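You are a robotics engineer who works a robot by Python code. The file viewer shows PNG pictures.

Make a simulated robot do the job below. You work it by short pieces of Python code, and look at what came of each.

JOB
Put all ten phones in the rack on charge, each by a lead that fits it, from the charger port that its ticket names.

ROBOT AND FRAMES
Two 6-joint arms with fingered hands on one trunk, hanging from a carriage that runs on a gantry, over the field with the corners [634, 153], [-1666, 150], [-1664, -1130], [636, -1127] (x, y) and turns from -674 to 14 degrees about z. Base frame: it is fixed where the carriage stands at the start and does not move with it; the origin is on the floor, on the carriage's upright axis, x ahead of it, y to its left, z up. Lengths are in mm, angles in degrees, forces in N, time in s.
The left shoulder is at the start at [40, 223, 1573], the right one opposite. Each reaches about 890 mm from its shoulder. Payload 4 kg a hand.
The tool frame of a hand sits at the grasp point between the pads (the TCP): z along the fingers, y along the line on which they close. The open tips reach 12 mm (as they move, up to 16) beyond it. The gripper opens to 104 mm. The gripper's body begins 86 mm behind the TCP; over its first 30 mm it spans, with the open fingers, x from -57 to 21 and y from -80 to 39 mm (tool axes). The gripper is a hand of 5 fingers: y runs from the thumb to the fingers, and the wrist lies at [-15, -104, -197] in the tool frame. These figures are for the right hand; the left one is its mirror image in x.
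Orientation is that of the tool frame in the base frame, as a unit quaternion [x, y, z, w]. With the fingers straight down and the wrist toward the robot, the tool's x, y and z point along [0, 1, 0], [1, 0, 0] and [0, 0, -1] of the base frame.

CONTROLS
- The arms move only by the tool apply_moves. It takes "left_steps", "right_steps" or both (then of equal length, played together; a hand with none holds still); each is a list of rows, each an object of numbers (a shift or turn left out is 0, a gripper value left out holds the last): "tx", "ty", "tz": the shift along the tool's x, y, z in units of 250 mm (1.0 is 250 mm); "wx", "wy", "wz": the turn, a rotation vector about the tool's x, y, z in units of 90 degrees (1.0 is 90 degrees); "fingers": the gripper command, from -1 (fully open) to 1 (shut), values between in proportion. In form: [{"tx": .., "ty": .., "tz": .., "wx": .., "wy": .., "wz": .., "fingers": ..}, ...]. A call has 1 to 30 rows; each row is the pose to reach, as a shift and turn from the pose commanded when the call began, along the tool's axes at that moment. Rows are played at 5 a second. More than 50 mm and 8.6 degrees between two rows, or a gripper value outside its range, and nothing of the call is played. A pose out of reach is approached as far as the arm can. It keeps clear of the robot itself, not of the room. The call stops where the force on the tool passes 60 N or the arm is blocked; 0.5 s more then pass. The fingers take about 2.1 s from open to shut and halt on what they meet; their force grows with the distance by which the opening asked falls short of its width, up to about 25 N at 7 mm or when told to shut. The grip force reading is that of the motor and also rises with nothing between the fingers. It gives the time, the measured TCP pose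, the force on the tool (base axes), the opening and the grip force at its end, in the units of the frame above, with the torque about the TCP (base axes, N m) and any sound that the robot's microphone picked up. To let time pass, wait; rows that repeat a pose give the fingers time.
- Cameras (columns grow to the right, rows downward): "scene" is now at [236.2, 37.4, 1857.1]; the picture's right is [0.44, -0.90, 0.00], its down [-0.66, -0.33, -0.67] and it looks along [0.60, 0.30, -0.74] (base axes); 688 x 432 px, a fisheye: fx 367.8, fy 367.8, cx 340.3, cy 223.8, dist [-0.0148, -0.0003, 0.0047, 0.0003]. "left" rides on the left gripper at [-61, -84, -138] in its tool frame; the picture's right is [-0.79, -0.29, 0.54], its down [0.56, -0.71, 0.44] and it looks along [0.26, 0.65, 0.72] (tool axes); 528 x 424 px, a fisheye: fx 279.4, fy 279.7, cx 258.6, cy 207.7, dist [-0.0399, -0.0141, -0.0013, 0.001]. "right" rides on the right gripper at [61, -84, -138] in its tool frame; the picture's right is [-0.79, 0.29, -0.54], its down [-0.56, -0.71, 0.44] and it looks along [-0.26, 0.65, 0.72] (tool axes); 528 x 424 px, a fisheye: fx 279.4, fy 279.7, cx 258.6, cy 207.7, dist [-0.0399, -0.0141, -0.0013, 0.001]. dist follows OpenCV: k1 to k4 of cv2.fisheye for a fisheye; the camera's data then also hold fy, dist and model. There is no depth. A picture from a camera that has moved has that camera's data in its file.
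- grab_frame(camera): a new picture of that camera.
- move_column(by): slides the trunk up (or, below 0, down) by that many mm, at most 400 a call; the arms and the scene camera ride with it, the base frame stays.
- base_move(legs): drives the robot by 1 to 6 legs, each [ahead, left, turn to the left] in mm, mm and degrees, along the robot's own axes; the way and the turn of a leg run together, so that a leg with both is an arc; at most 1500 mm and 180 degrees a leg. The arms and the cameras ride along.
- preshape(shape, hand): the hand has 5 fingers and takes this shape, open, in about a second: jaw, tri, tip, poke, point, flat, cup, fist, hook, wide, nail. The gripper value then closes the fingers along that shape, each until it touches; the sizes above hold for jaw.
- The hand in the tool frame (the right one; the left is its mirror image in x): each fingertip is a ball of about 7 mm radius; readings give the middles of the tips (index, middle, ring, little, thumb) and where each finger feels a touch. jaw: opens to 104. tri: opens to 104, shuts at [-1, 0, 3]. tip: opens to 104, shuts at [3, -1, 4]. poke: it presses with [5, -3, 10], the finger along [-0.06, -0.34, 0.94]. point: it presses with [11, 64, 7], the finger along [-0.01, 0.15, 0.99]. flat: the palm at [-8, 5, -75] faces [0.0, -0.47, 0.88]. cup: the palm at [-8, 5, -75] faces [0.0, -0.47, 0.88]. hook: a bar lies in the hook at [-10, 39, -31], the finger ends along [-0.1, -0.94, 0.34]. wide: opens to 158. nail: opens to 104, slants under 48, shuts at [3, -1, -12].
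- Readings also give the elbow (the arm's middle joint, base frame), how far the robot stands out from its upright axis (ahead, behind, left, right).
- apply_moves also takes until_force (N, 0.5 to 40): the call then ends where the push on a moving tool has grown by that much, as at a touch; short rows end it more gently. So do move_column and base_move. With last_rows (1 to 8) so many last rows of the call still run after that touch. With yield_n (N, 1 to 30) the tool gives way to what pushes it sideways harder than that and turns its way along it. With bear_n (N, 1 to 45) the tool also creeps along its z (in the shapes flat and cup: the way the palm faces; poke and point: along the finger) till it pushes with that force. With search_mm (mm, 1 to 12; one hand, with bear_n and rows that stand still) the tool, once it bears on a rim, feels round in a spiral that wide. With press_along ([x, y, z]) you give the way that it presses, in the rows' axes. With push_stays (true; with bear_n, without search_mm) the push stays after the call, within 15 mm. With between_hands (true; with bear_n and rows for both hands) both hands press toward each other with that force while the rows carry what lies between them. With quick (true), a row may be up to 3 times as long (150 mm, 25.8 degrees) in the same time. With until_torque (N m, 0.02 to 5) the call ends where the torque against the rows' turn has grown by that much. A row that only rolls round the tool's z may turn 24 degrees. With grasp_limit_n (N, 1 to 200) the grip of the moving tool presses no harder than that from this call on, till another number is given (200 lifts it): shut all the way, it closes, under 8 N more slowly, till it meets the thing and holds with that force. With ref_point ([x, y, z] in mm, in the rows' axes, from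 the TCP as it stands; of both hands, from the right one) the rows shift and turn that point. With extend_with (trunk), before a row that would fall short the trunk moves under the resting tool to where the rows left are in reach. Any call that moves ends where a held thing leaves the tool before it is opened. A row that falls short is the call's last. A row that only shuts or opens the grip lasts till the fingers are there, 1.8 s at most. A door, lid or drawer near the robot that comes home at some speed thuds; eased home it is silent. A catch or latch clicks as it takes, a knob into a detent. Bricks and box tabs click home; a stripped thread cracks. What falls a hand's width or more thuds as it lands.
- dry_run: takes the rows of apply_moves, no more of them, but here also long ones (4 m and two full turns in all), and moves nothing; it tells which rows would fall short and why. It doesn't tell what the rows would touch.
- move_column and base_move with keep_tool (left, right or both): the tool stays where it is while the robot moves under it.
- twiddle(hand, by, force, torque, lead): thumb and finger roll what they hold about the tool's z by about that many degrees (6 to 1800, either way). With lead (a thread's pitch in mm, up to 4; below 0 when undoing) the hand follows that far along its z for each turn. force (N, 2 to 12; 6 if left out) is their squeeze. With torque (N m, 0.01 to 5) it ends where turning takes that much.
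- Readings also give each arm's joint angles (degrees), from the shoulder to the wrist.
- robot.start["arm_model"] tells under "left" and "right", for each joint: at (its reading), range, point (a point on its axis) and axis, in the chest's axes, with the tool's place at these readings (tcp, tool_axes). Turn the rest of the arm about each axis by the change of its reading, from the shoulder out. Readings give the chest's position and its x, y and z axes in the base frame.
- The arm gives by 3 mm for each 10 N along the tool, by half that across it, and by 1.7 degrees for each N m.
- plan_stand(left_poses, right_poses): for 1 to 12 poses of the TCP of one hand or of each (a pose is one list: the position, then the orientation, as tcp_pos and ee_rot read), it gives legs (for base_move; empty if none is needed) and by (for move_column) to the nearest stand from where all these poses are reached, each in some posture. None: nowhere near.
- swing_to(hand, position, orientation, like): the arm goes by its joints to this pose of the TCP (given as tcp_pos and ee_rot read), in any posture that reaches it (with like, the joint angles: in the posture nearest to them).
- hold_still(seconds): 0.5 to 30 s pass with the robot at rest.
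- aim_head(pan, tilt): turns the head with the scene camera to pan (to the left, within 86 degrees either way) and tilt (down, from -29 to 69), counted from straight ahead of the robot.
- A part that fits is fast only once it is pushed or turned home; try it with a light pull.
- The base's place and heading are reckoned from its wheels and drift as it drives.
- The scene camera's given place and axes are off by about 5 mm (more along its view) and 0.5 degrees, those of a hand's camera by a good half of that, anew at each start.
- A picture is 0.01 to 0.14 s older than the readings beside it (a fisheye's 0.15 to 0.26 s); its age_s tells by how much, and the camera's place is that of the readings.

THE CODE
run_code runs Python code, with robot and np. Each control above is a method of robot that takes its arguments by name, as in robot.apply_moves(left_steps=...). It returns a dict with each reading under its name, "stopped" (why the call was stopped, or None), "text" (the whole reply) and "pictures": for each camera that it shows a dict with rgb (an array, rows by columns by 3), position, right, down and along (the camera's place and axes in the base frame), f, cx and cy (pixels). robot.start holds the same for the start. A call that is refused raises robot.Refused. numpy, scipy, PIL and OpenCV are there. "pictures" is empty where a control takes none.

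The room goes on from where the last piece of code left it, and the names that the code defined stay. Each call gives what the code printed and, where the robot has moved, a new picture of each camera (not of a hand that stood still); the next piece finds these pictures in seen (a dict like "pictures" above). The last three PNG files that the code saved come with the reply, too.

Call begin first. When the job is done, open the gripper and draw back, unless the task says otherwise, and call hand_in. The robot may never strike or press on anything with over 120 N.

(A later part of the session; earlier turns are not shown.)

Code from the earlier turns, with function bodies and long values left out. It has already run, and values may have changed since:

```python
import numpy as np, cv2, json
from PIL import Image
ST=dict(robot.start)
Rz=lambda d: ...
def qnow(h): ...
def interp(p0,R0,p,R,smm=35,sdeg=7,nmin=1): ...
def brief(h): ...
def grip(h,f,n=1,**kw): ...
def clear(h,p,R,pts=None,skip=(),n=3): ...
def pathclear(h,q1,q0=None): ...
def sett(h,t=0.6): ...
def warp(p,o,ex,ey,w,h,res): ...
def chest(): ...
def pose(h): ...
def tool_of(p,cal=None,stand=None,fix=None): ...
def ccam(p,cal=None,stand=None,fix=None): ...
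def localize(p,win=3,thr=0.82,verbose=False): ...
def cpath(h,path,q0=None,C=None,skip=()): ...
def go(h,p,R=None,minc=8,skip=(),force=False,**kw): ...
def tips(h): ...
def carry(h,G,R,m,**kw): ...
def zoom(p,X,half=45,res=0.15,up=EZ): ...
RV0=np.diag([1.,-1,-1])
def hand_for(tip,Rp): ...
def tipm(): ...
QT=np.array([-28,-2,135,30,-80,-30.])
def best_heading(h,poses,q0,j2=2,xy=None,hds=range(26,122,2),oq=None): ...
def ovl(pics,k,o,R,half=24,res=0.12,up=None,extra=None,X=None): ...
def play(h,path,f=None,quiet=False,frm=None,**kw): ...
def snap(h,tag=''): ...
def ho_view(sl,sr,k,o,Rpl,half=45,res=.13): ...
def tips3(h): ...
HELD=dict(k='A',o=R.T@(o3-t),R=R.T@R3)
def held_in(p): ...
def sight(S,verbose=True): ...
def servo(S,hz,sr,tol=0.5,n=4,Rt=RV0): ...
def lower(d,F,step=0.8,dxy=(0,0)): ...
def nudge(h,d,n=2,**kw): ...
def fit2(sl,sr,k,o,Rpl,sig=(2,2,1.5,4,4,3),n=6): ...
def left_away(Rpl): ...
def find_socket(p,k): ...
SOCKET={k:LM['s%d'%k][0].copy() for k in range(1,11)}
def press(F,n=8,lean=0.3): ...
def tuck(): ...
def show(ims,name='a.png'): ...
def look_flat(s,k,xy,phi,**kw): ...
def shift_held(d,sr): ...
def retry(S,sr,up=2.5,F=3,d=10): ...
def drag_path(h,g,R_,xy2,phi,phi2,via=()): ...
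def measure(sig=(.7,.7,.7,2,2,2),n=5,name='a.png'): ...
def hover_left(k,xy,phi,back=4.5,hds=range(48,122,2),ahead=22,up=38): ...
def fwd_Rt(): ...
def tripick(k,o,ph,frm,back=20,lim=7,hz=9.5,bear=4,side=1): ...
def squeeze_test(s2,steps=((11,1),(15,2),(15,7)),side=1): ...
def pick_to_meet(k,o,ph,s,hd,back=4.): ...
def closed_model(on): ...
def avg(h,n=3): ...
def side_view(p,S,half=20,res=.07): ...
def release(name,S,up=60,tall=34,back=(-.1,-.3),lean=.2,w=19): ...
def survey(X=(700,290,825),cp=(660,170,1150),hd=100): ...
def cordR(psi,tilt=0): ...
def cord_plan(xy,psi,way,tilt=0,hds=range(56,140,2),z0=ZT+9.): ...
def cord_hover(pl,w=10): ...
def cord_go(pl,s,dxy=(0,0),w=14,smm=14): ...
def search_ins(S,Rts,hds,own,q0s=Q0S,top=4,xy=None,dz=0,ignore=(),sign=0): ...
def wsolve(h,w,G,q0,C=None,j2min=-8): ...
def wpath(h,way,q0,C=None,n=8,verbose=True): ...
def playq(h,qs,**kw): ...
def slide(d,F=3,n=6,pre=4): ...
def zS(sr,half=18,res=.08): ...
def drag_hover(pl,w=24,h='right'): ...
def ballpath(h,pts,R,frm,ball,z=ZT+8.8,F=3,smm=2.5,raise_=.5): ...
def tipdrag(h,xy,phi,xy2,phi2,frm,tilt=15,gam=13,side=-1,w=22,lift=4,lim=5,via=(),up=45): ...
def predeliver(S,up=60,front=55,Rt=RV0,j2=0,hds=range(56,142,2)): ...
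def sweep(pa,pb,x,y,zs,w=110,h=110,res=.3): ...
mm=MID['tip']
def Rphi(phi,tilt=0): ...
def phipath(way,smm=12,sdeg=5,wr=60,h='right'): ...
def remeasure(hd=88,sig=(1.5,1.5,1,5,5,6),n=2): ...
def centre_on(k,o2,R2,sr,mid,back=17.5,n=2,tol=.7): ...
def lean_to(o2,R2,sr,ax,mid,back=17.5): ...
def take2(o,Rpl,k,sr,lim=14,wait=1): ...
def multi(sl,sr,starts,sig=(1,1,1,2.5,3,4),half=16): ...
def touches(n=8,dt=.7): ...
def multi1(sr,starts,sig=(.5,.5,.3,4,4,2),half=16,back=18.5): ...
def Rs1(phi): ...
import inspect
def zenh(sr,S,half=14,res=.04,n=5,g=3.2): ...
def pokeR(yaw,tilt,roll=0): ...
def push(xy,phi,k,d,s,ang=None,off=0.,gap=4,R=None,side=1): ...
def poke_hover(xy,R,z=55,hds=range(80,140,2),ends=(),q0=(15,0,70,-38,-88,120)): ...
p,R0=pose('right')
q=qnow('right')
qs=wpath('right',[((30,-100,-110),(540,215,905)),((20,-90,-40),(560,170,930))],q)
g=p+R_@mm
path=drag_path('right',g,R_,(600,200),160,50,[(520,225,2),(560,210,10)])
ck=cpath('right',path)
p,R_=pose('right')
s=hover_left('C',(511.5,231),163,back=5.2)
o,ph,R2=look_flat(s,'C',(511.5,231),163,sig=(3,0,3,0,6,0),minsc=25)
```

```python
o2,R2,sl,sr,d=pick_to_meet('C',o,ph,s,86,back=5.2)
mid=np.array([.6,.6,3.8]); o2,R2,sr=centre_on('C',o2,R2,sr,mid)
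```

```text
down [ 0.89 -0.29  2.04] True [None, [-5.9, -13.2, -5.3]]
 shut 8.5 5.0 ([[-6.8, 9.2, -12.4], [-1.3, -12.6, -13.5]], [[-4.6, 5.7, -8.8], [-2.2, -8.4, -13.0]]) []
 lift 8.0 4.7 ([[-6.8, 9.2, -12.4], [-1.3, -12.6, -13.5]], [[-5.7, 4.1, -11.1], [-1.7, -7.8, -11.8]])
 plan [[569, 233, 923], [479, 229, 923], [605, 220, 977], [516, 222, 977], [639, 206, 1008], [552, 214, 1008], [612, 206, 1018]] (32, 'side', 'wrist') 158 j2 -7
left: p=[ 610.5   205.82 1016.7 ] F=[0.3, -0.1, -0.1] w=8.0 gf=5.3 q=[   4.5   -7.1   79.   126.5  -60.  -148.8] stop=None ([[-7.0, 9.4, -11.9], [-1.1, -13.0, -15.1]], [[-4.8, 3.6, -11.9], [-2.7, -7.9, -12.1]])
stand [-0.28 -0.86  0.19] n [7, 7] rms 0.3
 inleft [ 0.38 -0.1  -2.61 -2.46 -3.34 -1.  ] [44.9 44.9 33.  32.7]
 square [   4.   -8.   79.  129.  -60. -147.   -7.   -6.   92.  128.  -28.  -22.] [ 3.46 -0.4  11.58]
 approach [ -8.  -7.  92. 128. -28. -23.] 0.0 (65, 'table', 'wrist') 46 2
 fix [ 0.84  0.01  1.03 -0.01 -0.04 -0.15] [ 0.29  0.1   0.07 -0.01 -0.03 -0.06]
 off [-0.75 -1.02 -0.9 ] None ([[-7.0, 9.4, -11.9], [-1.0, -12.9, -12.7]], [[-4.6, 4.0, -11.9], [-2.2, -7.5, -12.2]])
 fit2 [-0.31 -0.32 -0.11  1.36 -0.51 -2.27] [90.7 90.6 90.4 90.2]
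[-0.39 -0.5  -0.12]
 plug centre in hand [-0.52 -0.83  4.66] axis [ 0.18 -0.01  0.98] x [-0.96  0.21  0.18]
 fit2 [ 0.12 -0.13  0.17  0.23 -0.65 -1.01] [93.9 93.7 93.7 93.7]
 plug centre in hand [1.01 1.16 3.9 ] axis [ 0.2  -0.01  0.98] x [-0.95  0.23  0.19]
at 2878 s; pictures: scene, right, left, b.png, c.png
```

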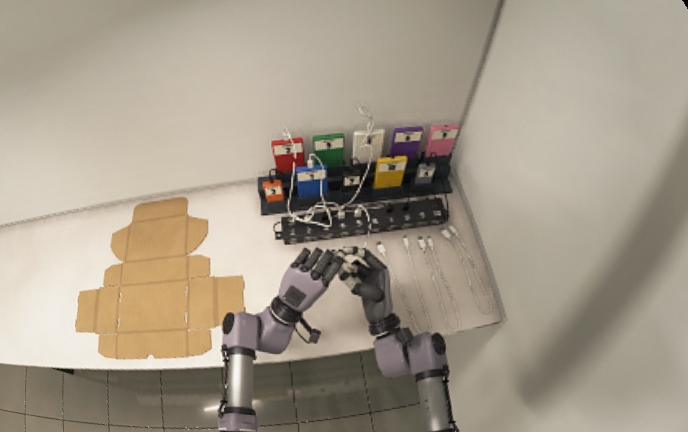

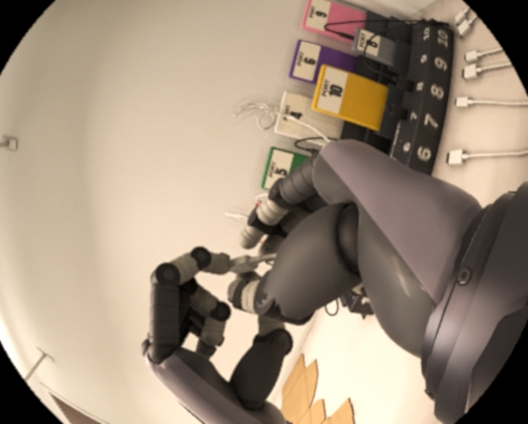

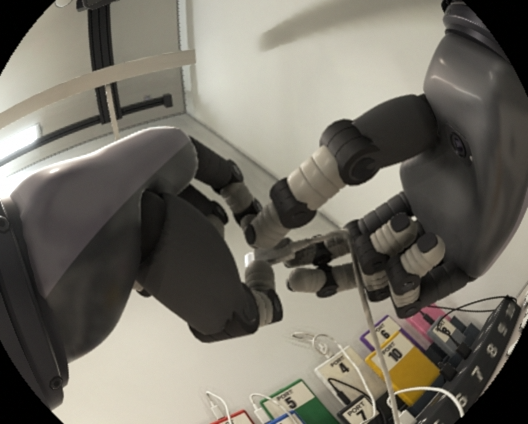

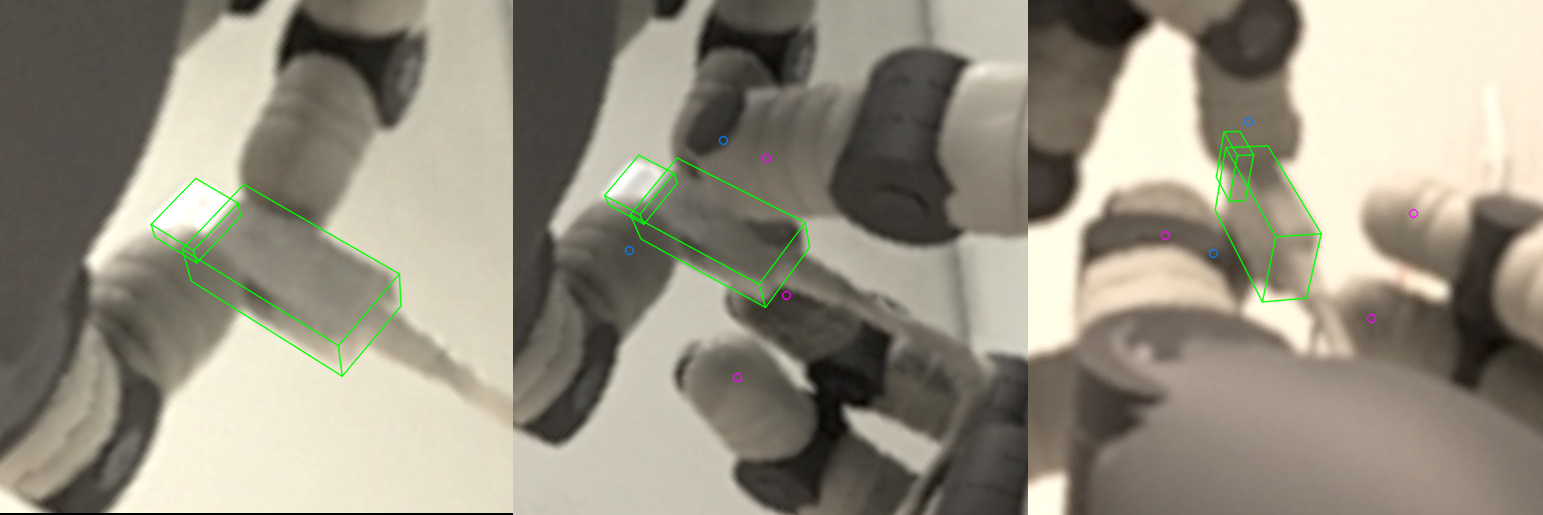

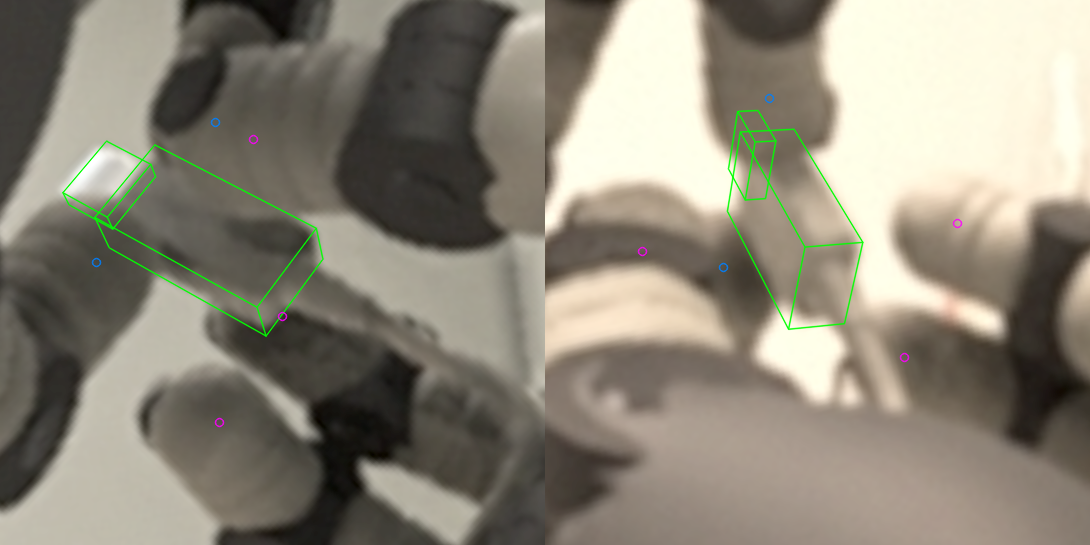

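```python
def lean_step(o2,R2,sr,ax=(.12,-.08,1)):
    pn,Rn,D,q=lean_to(o2,R2,sr,ax,mid)
    if D<-4 or q[1]<-11.5: raise Exception('lean refused')
    t,R=tool_of(sr); play('right',interp(t,R,pn,Rn,smm=3,sdeg=2)+[(pn,Rn)],frm=(t,R)); sett('right',.5); print(ST['right_touch'],tips('left'))
    sl=snap('left'); sr=snap('right'); localize(sl,4); localize(sr,4); o2,R2=fit2(sl,sr,'C',o2,R2,sig=(1.5,1.5,1.2,3,3,3))
    o2,R2,sr=centre_on('C',o2,R2,sr,mid); sl=snap('left'); localize(sl,4); Image.fromarray(ho_view(sl,sr,'C',o2,R2,30,.11)).save('c.png'); return o2,R2,sr
o2,R2,sr=lean_step(o2,R2,sr)
```

```text
lean [ -8.  -8.  88. 142. -29. -34.] 0.11 hands 0.9 -> 4.2 (np.int64(0),) [(45, 'table', 'wrist')]
None ([[-7.0, 9.4, -11.9], [-1.0, -12.9, -12.7]], [[-5.3, 3.4, -11.7], [-1.8, -8.8, -12.2]])
 fit2 [ 0.   -0.06  0.22  1.16 -0.61 -1.61] [95.9 95.6 95.6 95.6]
 plug centre in hand [-0.12  0.53  4.16] axis [ 0.14 -0.07  0.99] x [-0.96  0.25  0.15]
 fit2 [ 0.42  0.61  0.29  1.7  -1.63 -1.32] [89.  87.4 87.4 87.4]
 plug centre in hand [-0.42  0.32  3.58] axis [ 0.17 -0.05  0.98] x [-0.95  0.27  0.18]
 fit2 [-0.13  0.3  -0.37  0.13 -1.74  0.4 ] [92.1 92.  92.  91.9]
 plug centre in hand [1.38 0.2  3.17] axis [ 0.2  -0.05  0.98] x [-0.94  0.26  0.21]
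at 2882 s; pictures: scene, right, c.png
```

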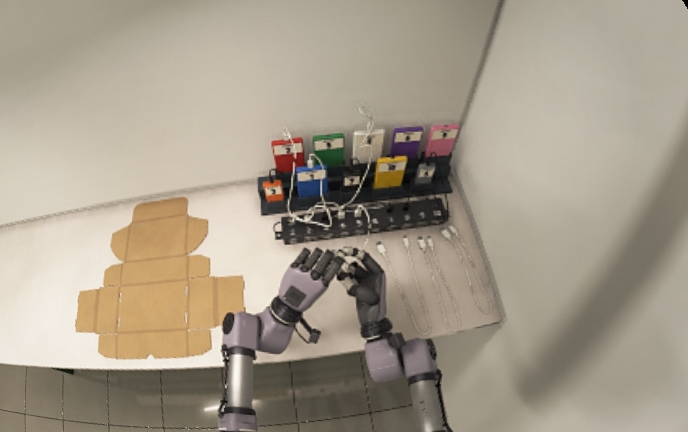

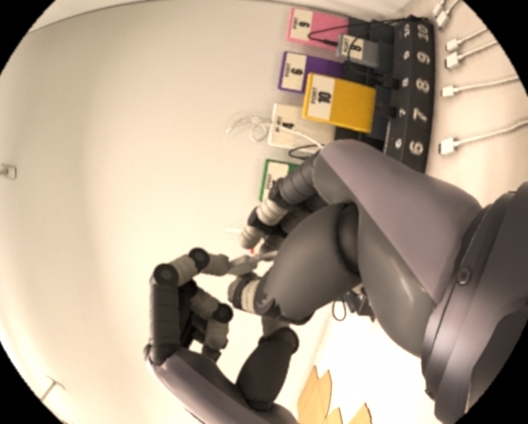

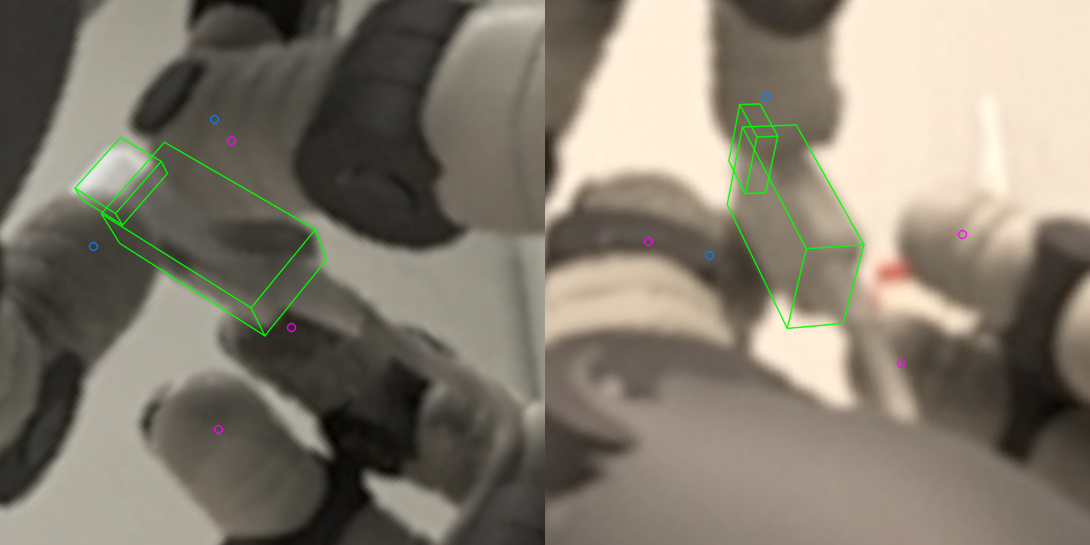

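```python
take2(o2,R2,'C',sr); grip('right',1,3,grasp_limit_n=19); touches(5,.6)
HELD['R']=HELD['R']@Rz(-8); sl,sr=measure((1.2,1.2,1.5,3,4,4))
```

```text
closed 0.0 5.9 ([[6.3, 10.4, 4.1], [-9.8, 1.2, 3.3], [-0.1, -7.4, 1.5]], [[5.2, 5.3, 4.5], [-6.6, -0.1, 5.2], [0.8, -0.7, 3.1]])
 held 0.0 12.6 ([[5.4, 10.3, 5.0], [-9.7, -0.2, 2.7], [0.8, -6.6, 2.1]], [[4.9, 6.7, 4.3], None, [-0.9, -1.7, 2.7]])
 contacts [[4.7, 5.7, 3.7], [nan, nan, nan], [-0.9, -1.2, 2.9]] tips [[5.4, 10.3, 5.0], [-10.2, -1.2, 2.0], [0.3, -4.9, 1.8]] gf 16.0
 fit2 [ 1.03 -0.17  0.21 -3.56  3.5  -0.06] [76.  75.1 74.1 68.8]
 HELD [ 3.44 -0.43 20.79] [ 0.12 -0.08  0.99] [-0.91  0.4   0.14] tip [ 4.25 -1.   27.42]
at 2893 s; pictures: scene, right, left, a.png
```

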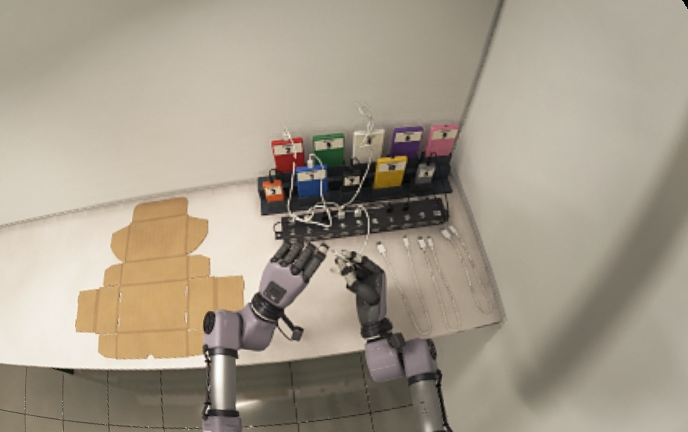

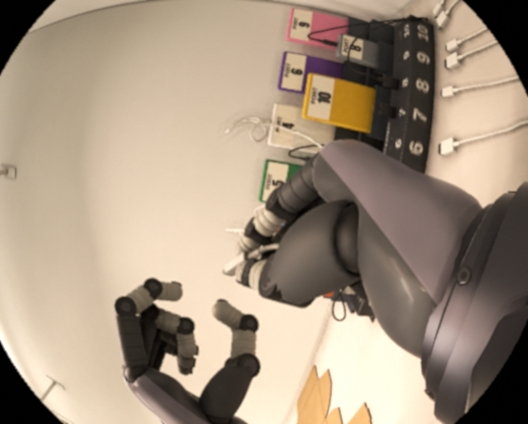

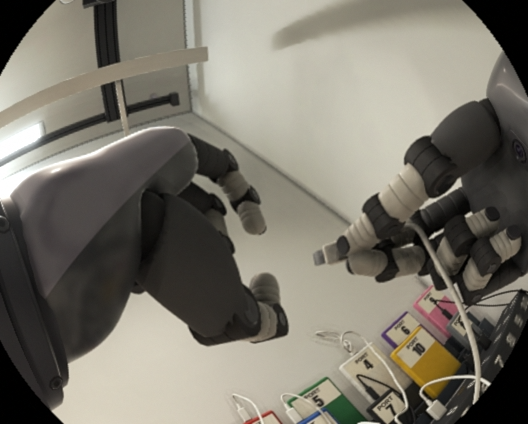

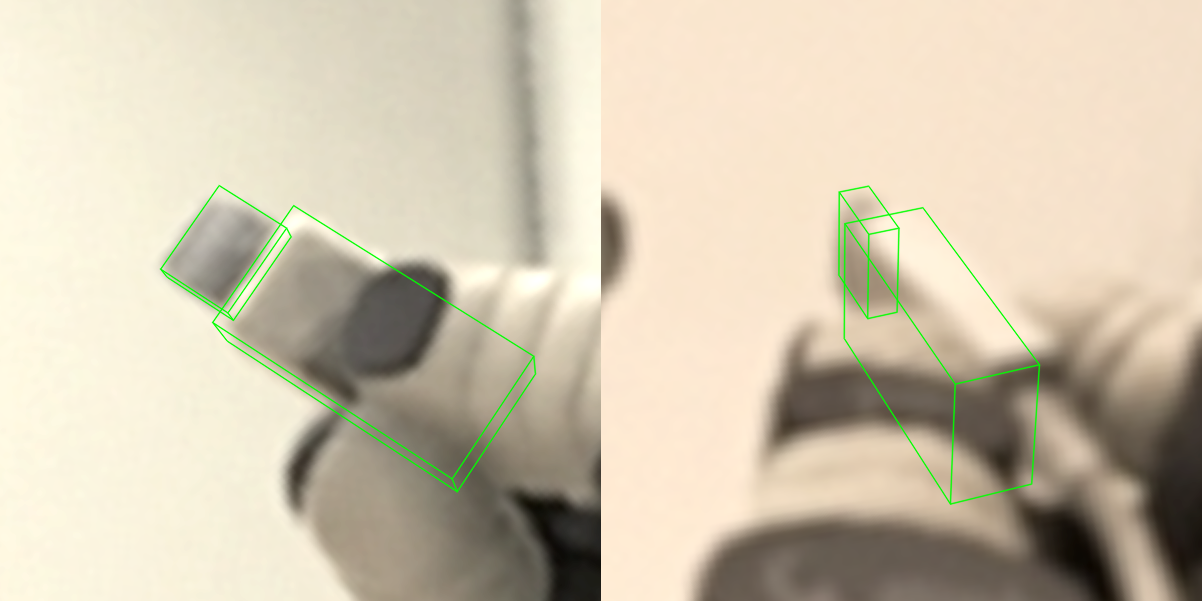

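```python
sl=avg('left',3); sr=avg('right',3); localize(sl,4); localize(sr,4)
res=multi(sl,sr,[(np.array([-1,1.5,0]),-6,0,-12),(np.array([-1,2,0]),-10,0,-22),(np.array([-1.5,2.5,0]),-10,-5,-32)],sig=(1,1,1,4,4,4),half=17)
```

```text
60.8 [ 2.39 -1.34 20.4 ] [ 0.13 -0.08  0.99] [-0.83  0.53  0.15]
70.9 [ 3.08 -0.54 21.06] [ 0.04 -0.21  0.98] [-0.78  0.6   0.16]
57.0 [ 2.2  -0.91 20.64] [ 0.17 -0.22  0.96] [-0.53  0.8   0.28]
at 2893 s; pictures: a.png
```

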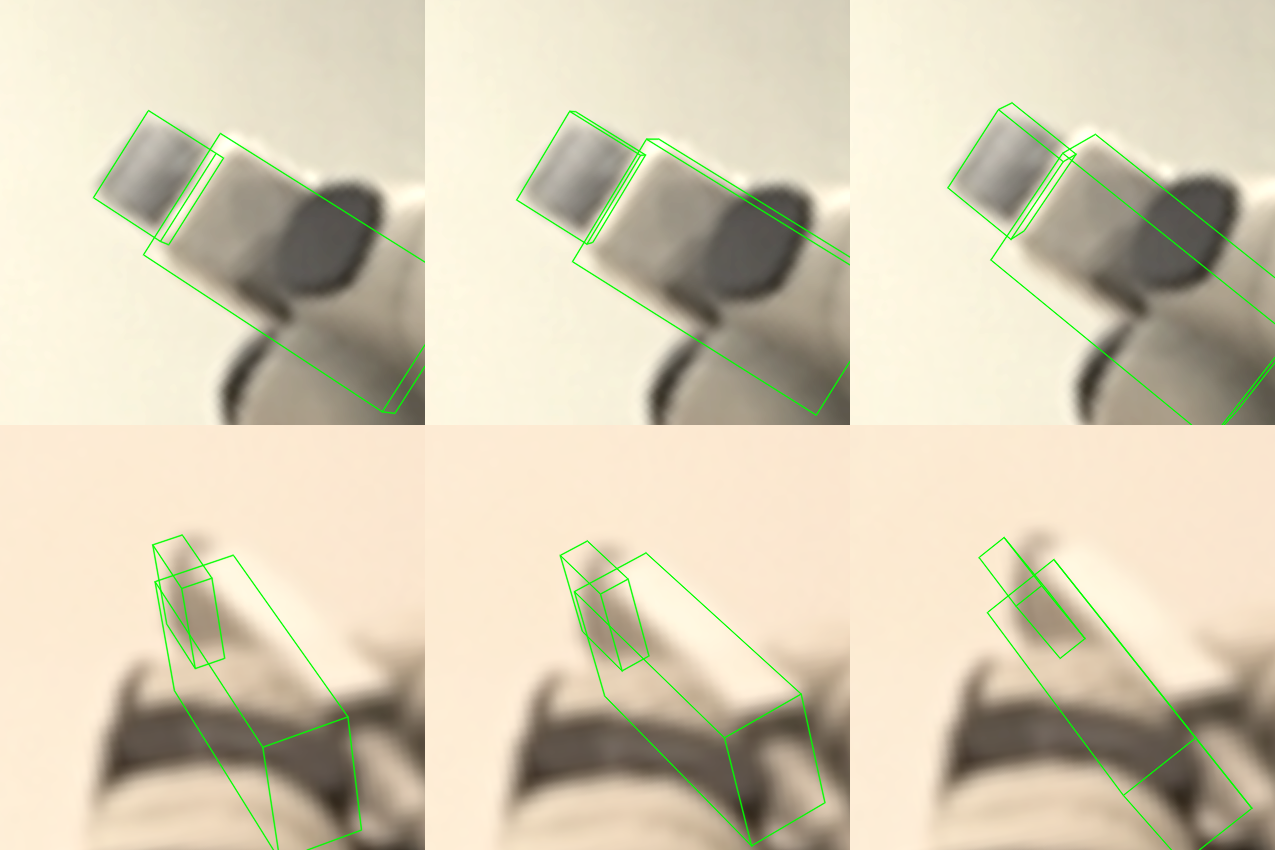

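```python
touches(4,.6); HELD.update(o=res[1][0],R=res[1][1]); sl=avg('left',3); sr=avg('right',3); localize(sl,4); localize(sr,4)
res=multi(sl,sr,[(np.array([0,.5,0]),0,0,5),(np.array([0,.7,0]),1,0,12),(np.array([0,.8,0]),0,3,20)],sig=(.8,.8,.8,3,3,3),half=17)
```

```text
contacts [[4.9, 5.9, 3.8], [nan, nan, nan], [-1.2, -0.8, 3.4]] tips [[5.4, 10.3, 5.0], [-10.2, -1.2, 2.0], [0.3, -4.9, 1.8]] gf 15.9
75.1 [ 3.48 -0.03 21.3 ] [ 0.05 -0.2   0.98] [-0.86  0.5   0.15]
84.2 [ 3.43 -0.2  21.25] [ 0.05 -0.2   0.98] [-0.88  0.45  0.13]
78.4 [ 3.24 -0.28 21.21] [ 0.04 -0.2   0.98] [-0.92  0.38  0.12]
at 2895 s; pictures: scene, a.png
```

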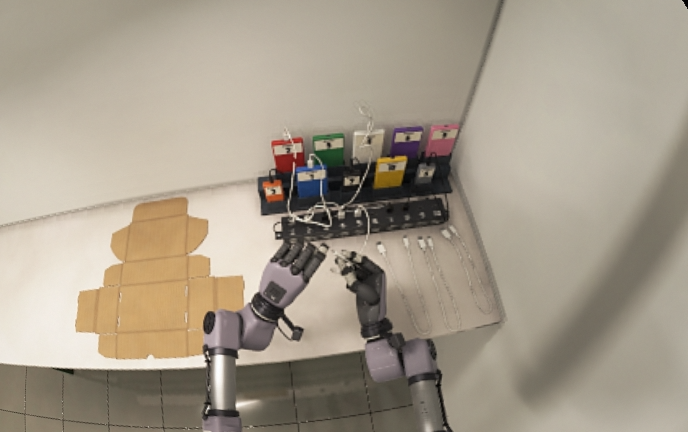

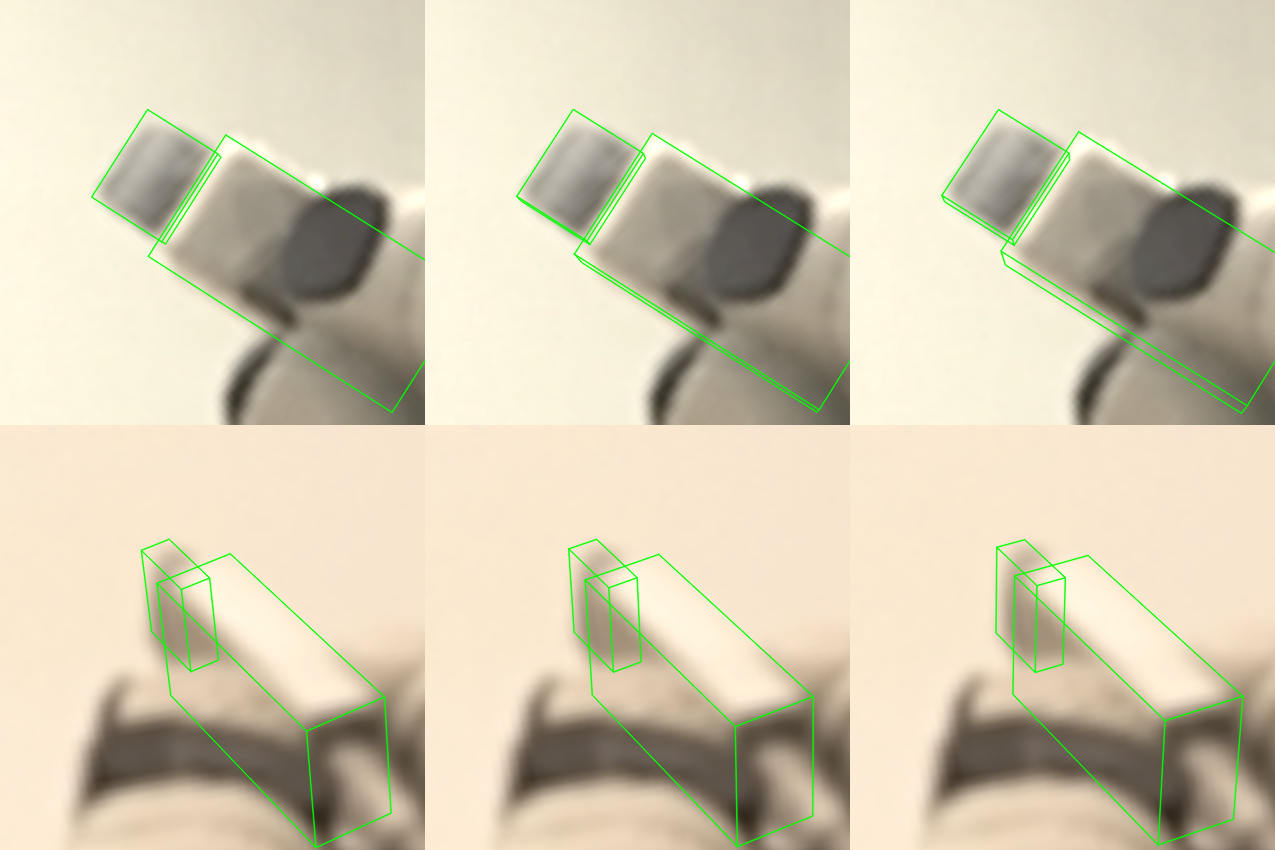

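```python
HELD.update(o=res[1][0],R=res[1][1]); closed_model(True); S=np.array(SOCKET[5]); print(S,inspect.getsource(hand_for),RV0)
pn,Rn=hand_for(S,RV0); print(clear('right',pn-[0,0,7],Rn,skip=(),n=5))
pre=np.array([S[0],390,S[2]+50]); pp,_=hand_for(pre,RV0)
for yb in(chest()[0][1],-270,-230):
    print(yb,best_heading('right',[(pn,Rn),(pp,Rn)],[10,0,80,0,-60,0],j2=0,hds=range(56,142,2),xy=(chest()[0][0],yb)))
```

```text
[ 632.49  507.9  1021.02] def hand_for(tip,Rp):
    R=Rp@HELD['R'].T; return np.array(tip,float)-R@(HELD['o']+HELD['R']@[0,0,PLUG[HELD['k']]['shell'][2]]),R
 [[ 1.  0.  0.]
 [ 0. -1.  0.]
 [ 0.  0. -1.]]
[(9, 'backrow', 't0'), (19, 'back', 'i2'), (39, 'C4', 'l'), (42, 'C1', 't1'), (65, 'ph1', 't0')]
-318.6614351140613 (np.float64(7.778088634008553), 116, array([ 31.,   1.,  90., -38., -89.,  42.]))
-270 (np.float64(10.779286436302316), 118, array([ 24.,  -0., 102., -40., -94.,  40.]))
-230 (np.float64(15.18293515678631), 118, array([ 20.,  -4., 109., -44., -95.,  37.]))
at 2895 s; pictures: none, as the robot has not moved
```

```python
left_away(R2); sr,Rn=predeliver(S,up=50,front=70); o_,R_=held_in(sr); show([ovl([sr],'C',o_,R_,17,.06,X=o_-R_[:,2]*2),zoom(sr,S,60,.2)[0]])
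```

```text
heading (np.float64(7.778088634008553), 116, array([ 31.,   1.,  90., -38., -89.,  42.])) [(19, 'back', 'i2'), (38, 'C4', 'l'), (47, 'C1', 't2'), (48, 'backrow', 'm')]
 plan [[665, 215, 1030], [571, 227, 1030], [675, 282, 1056], [570, 295, 1056], [687, 345, 1084], [571, 359, 1084], [633, 385, 1099]] (45, 'table', 'wrist') 208 j2 -8
stand [-1.66  0.54  0.11] n [7] rms 0.52
right: p=[ 632.58  386.32 1099.26] F=[0.0, 1.2, 0.5] w=0.0 gf=13.4 q=[ 32.    0.5  89.5 -38.4 -88.9  41.6] stop=None ([[5.7, 10.6, 4.9], [-9.8, -2.6, 2.0], [-0.3, -4.4, 2.4]], [[5.6, 5.9, 3.7], None, [-0.7, -1.3, 3.1]])
at 2912 s; pictures: scene, right, left, a.png
```

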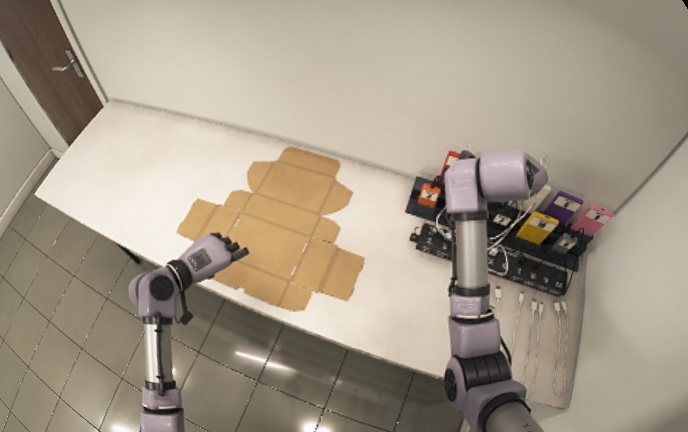

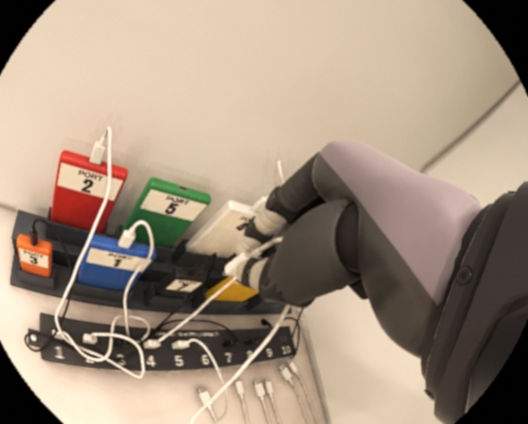

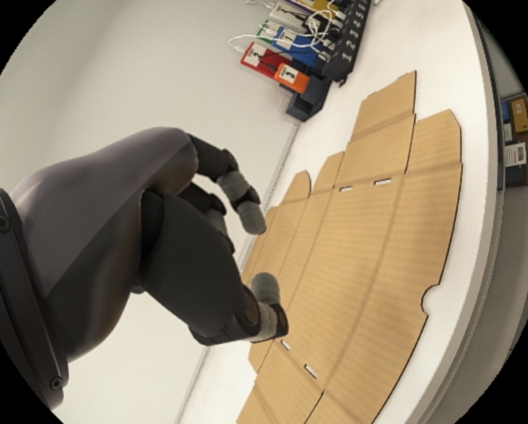

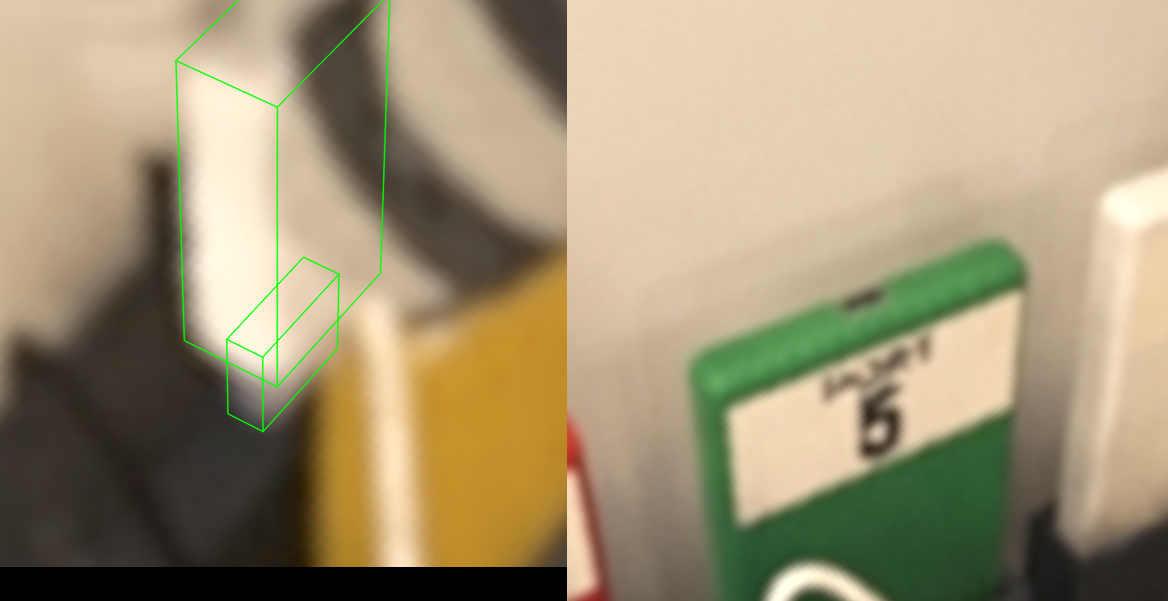

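```python
carry('right',S+[0,-12,40],Rn,tipm(),minc=5); sr,e=sight(S); im0=zS(sr); carry('right',S+[0,0,18],Rn,tipm(),minc=3); sr,e=sight(S); print(brief('right'),tips3('right'))
o_,R_=held_in(sr); show([im0,zS(sr),ovl([sr],'C',o_,R_,17,.075,X=o_-R_[:,2]*2)])
```

```text
tip-socket [ -0.45 -15.37  41.19] tilt [0.2  0.59 0.31]
 tip-socket [-0.05 -1.84 19.7 ] tilt [-0.11 -0.01 -0.12]
right: p=[ 633.08  502.98 1067.89] F=[-0.6, 0.3, 1.3] w=0.0 gf=13.2 q=[ 47.9   5.8  53.  -35.4 -71.2  51.9] stop=None ([[5.7, 10.6, 4.9], [-9.7, -2.2, 2.8], [-0.1, -4.5, 2.7]], [[5.3, 6.8, 3.9], None, [-2.3, -1.3, 3.0]])
at 2915 s; pictures: scene, right, a.png
```

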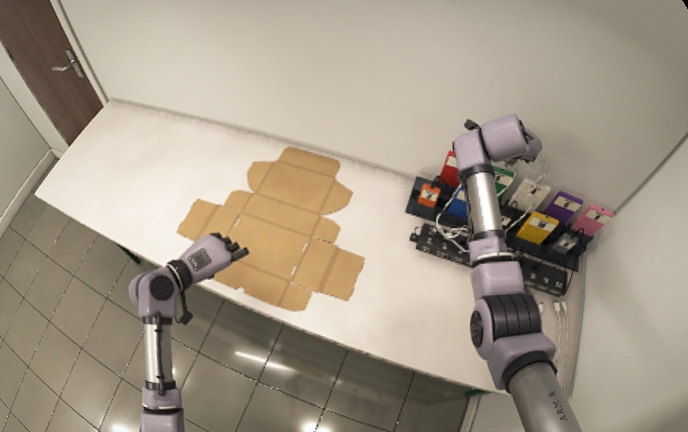

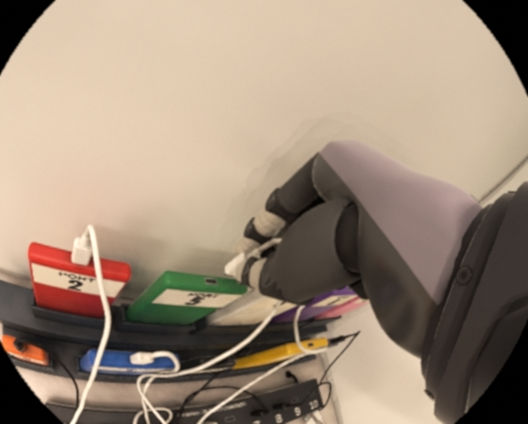

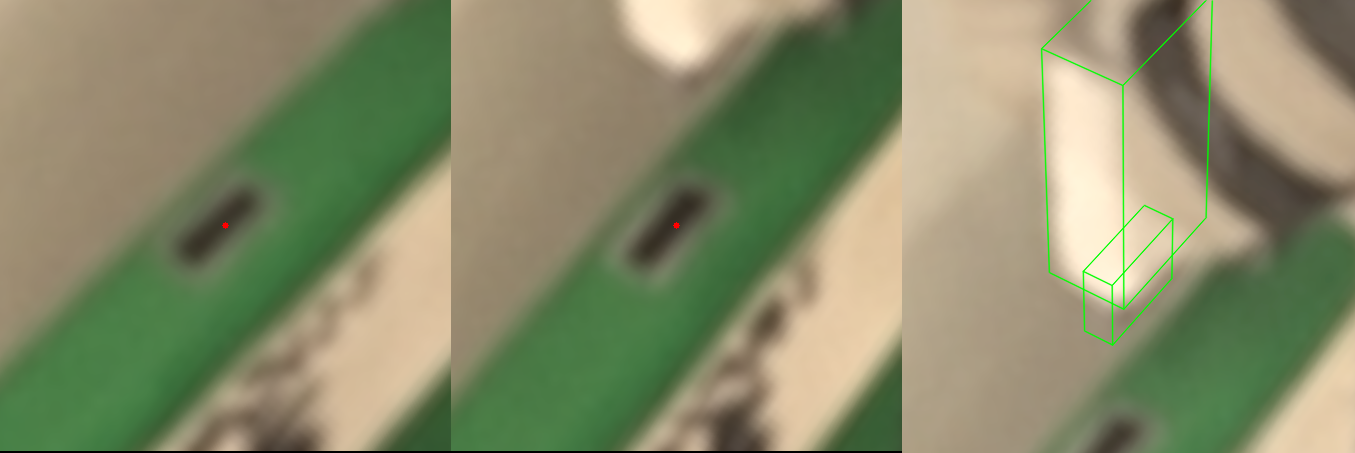

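```python
def sock_here(sr,S,half=9,res=.05):
    "centre of the dark slot near S, on the plane z=S[2]"
    im=warp(ccam(sr),S,np.array([1.,0,0]),np.array([0,1.,0]),2*half,half,res).astype(float); g=im.max(2); h,w=g.shape
    yy,xx=np.mgrid[:h,:w]; X=(xx-w/2+.5)*res; Y=(h/2-yy-.5)*res; m=(np.abs(X)<6.5)&(np.abs(Y)<3); lo=np.percentile(g[m],3); hi=np.percentile(g[m],75); wt=np.clip((hi+lo)/2-g,0,None)*m; wt=np.minimum(wt,(hi-lo)*.2)
    d=np.array([(wt*X).sum(),(wt*Y).sum(),0])/wt.sum(); print(' slot offset',d); return d,im.astype(np.uint8)
find_socket(sr,5); d,im=sock_here(sr,S); S=S+d
sr=servo(S,2.5,sr,tol=.45); im1=zS(sr); lower(8,2.5); sr,e=sight(S); o_,R_=held_in(sr); show([im1,ovl([sr],'C',o_,R_,17,.075,X=S+[0,0,4]),zS(sr)])
```

```text
socket (array([-0.34,  0.44,  0.  ]), 0.92) ticket (array([ 0.43,  0.  , -1.11]), 0.95)
 slot offset [-0.03  0.47  0.  ]
 tip-socket [0.04 1.47 2.08] tilt [-0.1  -0.   -0.12]
 tip-socket [ 0.36 -0.02  1.74] tilt [-0.1  -0.06  0.37]
 lower [ 0.1  0.1 -0.3] F [0.4, -0.1, 0.8] ['stopped in row 4 (right hand): the force on the tool changed by as much as was asked; the '] {}
 tip-socket [0.65 0.13 1.53] tilt [-0.08 -0.05  0.35]
at 2919 s; pictures: scene, right, a.png
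```

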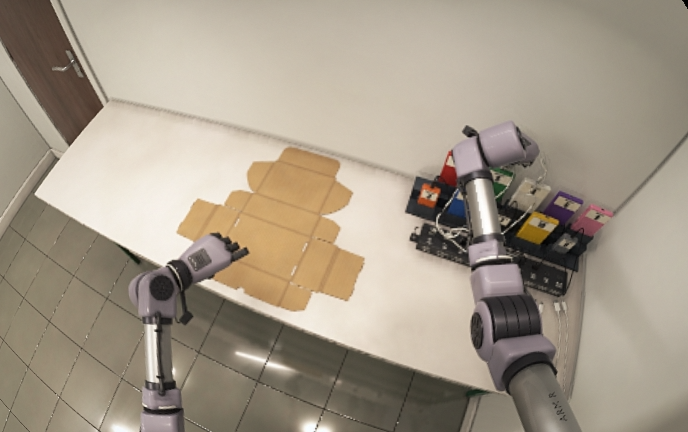

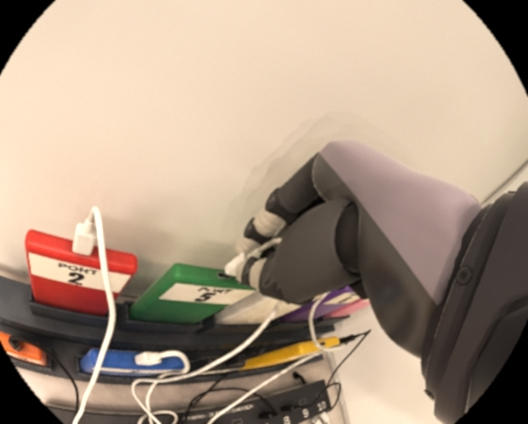

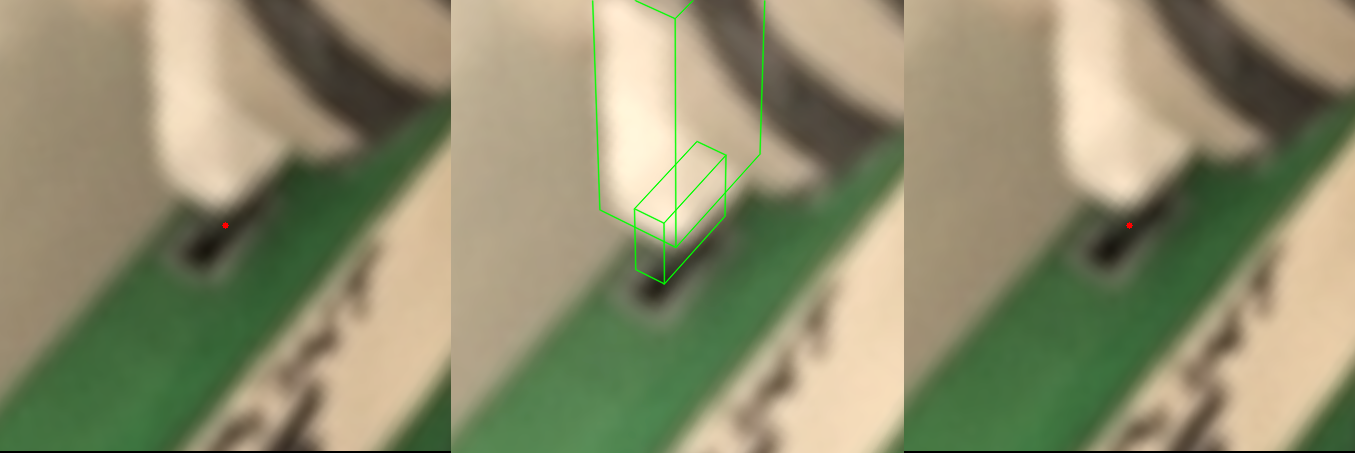

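```python
def rayfix(sr,S,dz):
    ray=S-ccam(sr)['position']; ray/=-ray[2]; print(' ray',ray); shift_held(ray*dz,sr)
rayfix(sr,S,1.4); sr,e=retry(S,sr,F=2.5,d=8); print(brief('right'),tips3('right')); o_,R_=held_in(sr); show([ovl([sr],'C',o_,R_,14,.05,X=S+[0,0,4]),zS(sr,14,.05)])
```

```text
ray [ 0.74  0.5  -1.  ]
 tip-socket [2.94 0.11 3.19] tilt [-0.12  0.01  0.38]
 tip-socket [-1.1   0.66  2.21] tilt [ 0.33  0.16 -0.13]
 tip-socket [ 0.4  -0.31  3.04] tilt [-0.12 -0.05 -0.13]
 lower [-0.89  0.08 -2.9 ] F [0.2, 0.5, 0.8] ['stopped in row 9 (right hand): the force on the tool changed by as much as was asked; the '] {}
 tip-socket [ 0.23 -0.32  0.25] tilt [-0.05  0.01 -0.11]
right: p=[ 632.02  504.98 1050.08] F=[-1.6, 0.4, 2.2] w=0.0 gf=13.1 q=[ 47.4   5.7  50.4 -36.1 -68.7  53.9] stop=None ([[5.7, 10.6, 4.9], [-10.6, -3.1, 2.7], [-0.1, -4.5, 2.7]], [[4.8, 6.1, 3.8], None, [-1.3, -2.0, 2.9]])
at 2925 s; pictures: scene, a.png
```

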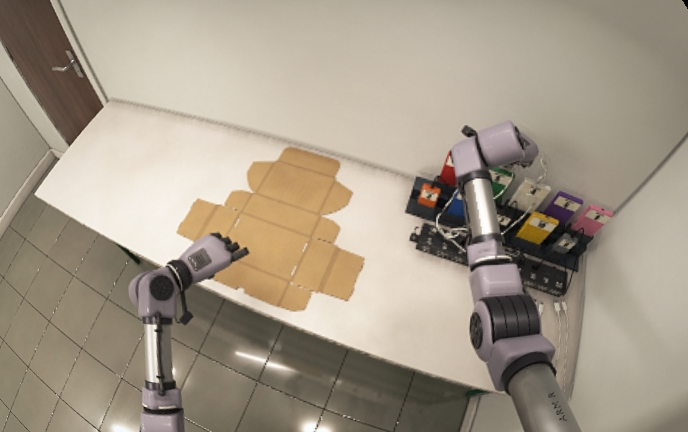

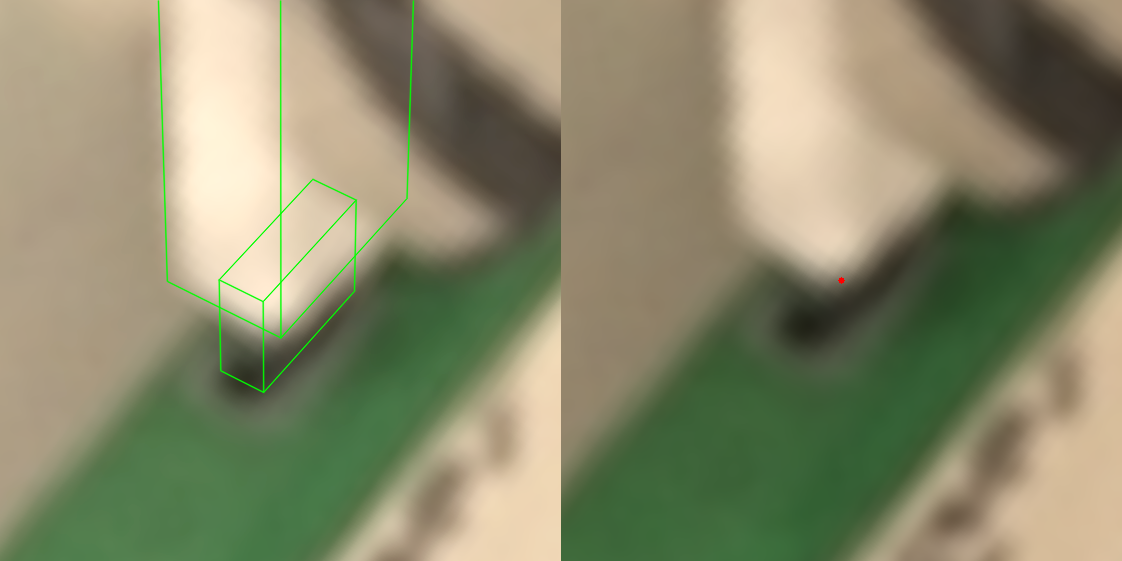

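```python
ims=[]
for dy in(1.2,-2.2,1.1):
    nudge('right',[-.1,dy,0],n=1); r=sett('right',.8); sr,e=sight(S); print(r['right_contact_force'],ST['right_contact_force']); o_,R_=held_in(sr); ims.append(ovl([sr],'C',o_,R_,10,.05,X=S+[0,0,3]))
show(ims)
```

```text
 tip-socket [-0.16  1.2  -1.83] tilt [-0.13 -0.26 -0.26]
[-0.1, -0.6, 2.4] [0.4, -0.3, 2.6]
 tip-socket [ 0.32 -0.54 -0.63] tilt [-0.14 -0.01 -0.11]
[0.0, 0.5, 3.6] [-0.6, 0.2, 2.0]
 tip-socket [-0.13  0.34 -0.2 ] tilt [-0.08 -0.02 -0.14]
[0.4, -0.5, 1.6] [-0.2, -0.4, 2.1]
at 2931 s; pictures: scene, a.png
```

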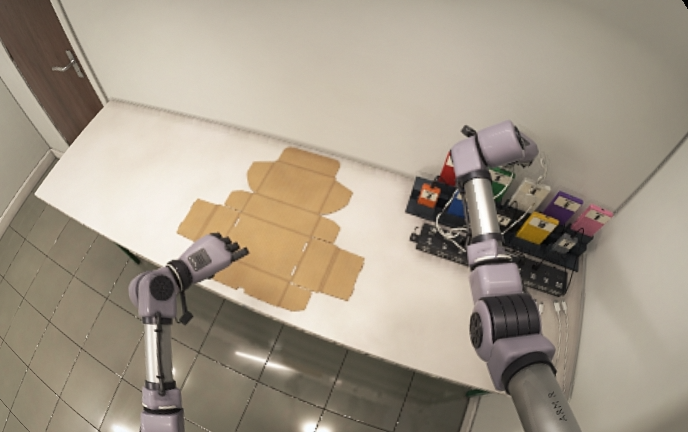

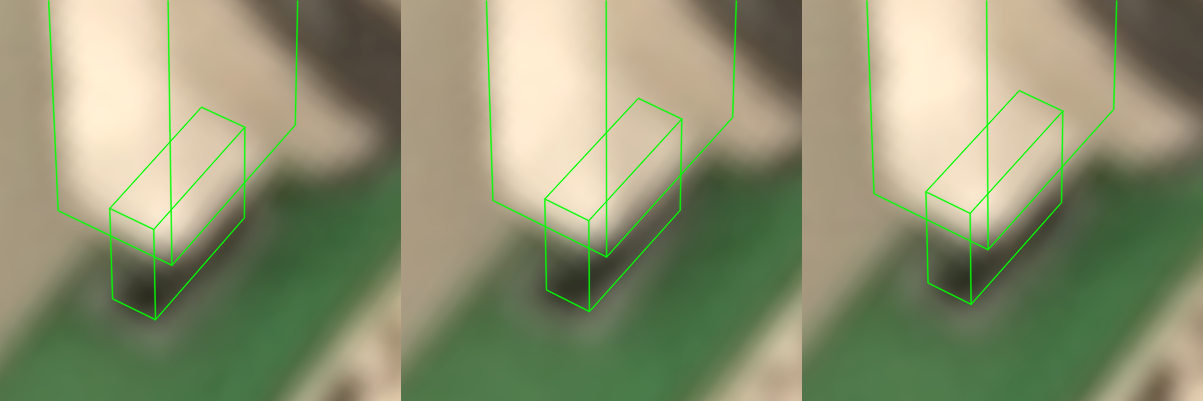

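```python
print(brief('right')); im0=zS(sr,10,.05)
press(6,n=4); sr,e=sight(S); print(brief('right'),tips3('right')); o_,R_=held_in(sr); show([im0,zS(sr,10,.05),ovl([sr],'C',o_,R_,17,.085,X=S+[0,0,10])])
```

```text
right: p=[ 632.72  503.88 1049.69] F=[-0.2, -0.4, 2.1] w=0.0 gf=13.3 q=[ 47.6   5.7  50.1 -36.2 -68.5  54. ] stop=None
 press 6 [-1.1   0.4  -0.81] F [-0.3, -0.2, 6.1] []
 tip-socket [-0.26  0.54 -1.25] tilt [ 0.22 -0.04 -0.17]
right: p=[ 631.62  504.17 1048.78] F=[-0.8, -1.0, 5.5] w=0.0 gf=19.1 q=[ 47.3   5.6  50.3 -36.3 -68.3  54.2] stop=None ([[5.7, 10.6, 4.9], [-10.2, -3.4, 2.3], [-0.3, -4.2, 3.2]], [[5.7, 7.2, 4.3], None, [-1.9, -2.1, 5.0]])
at 2932 s; pictures: scene, a.png
```

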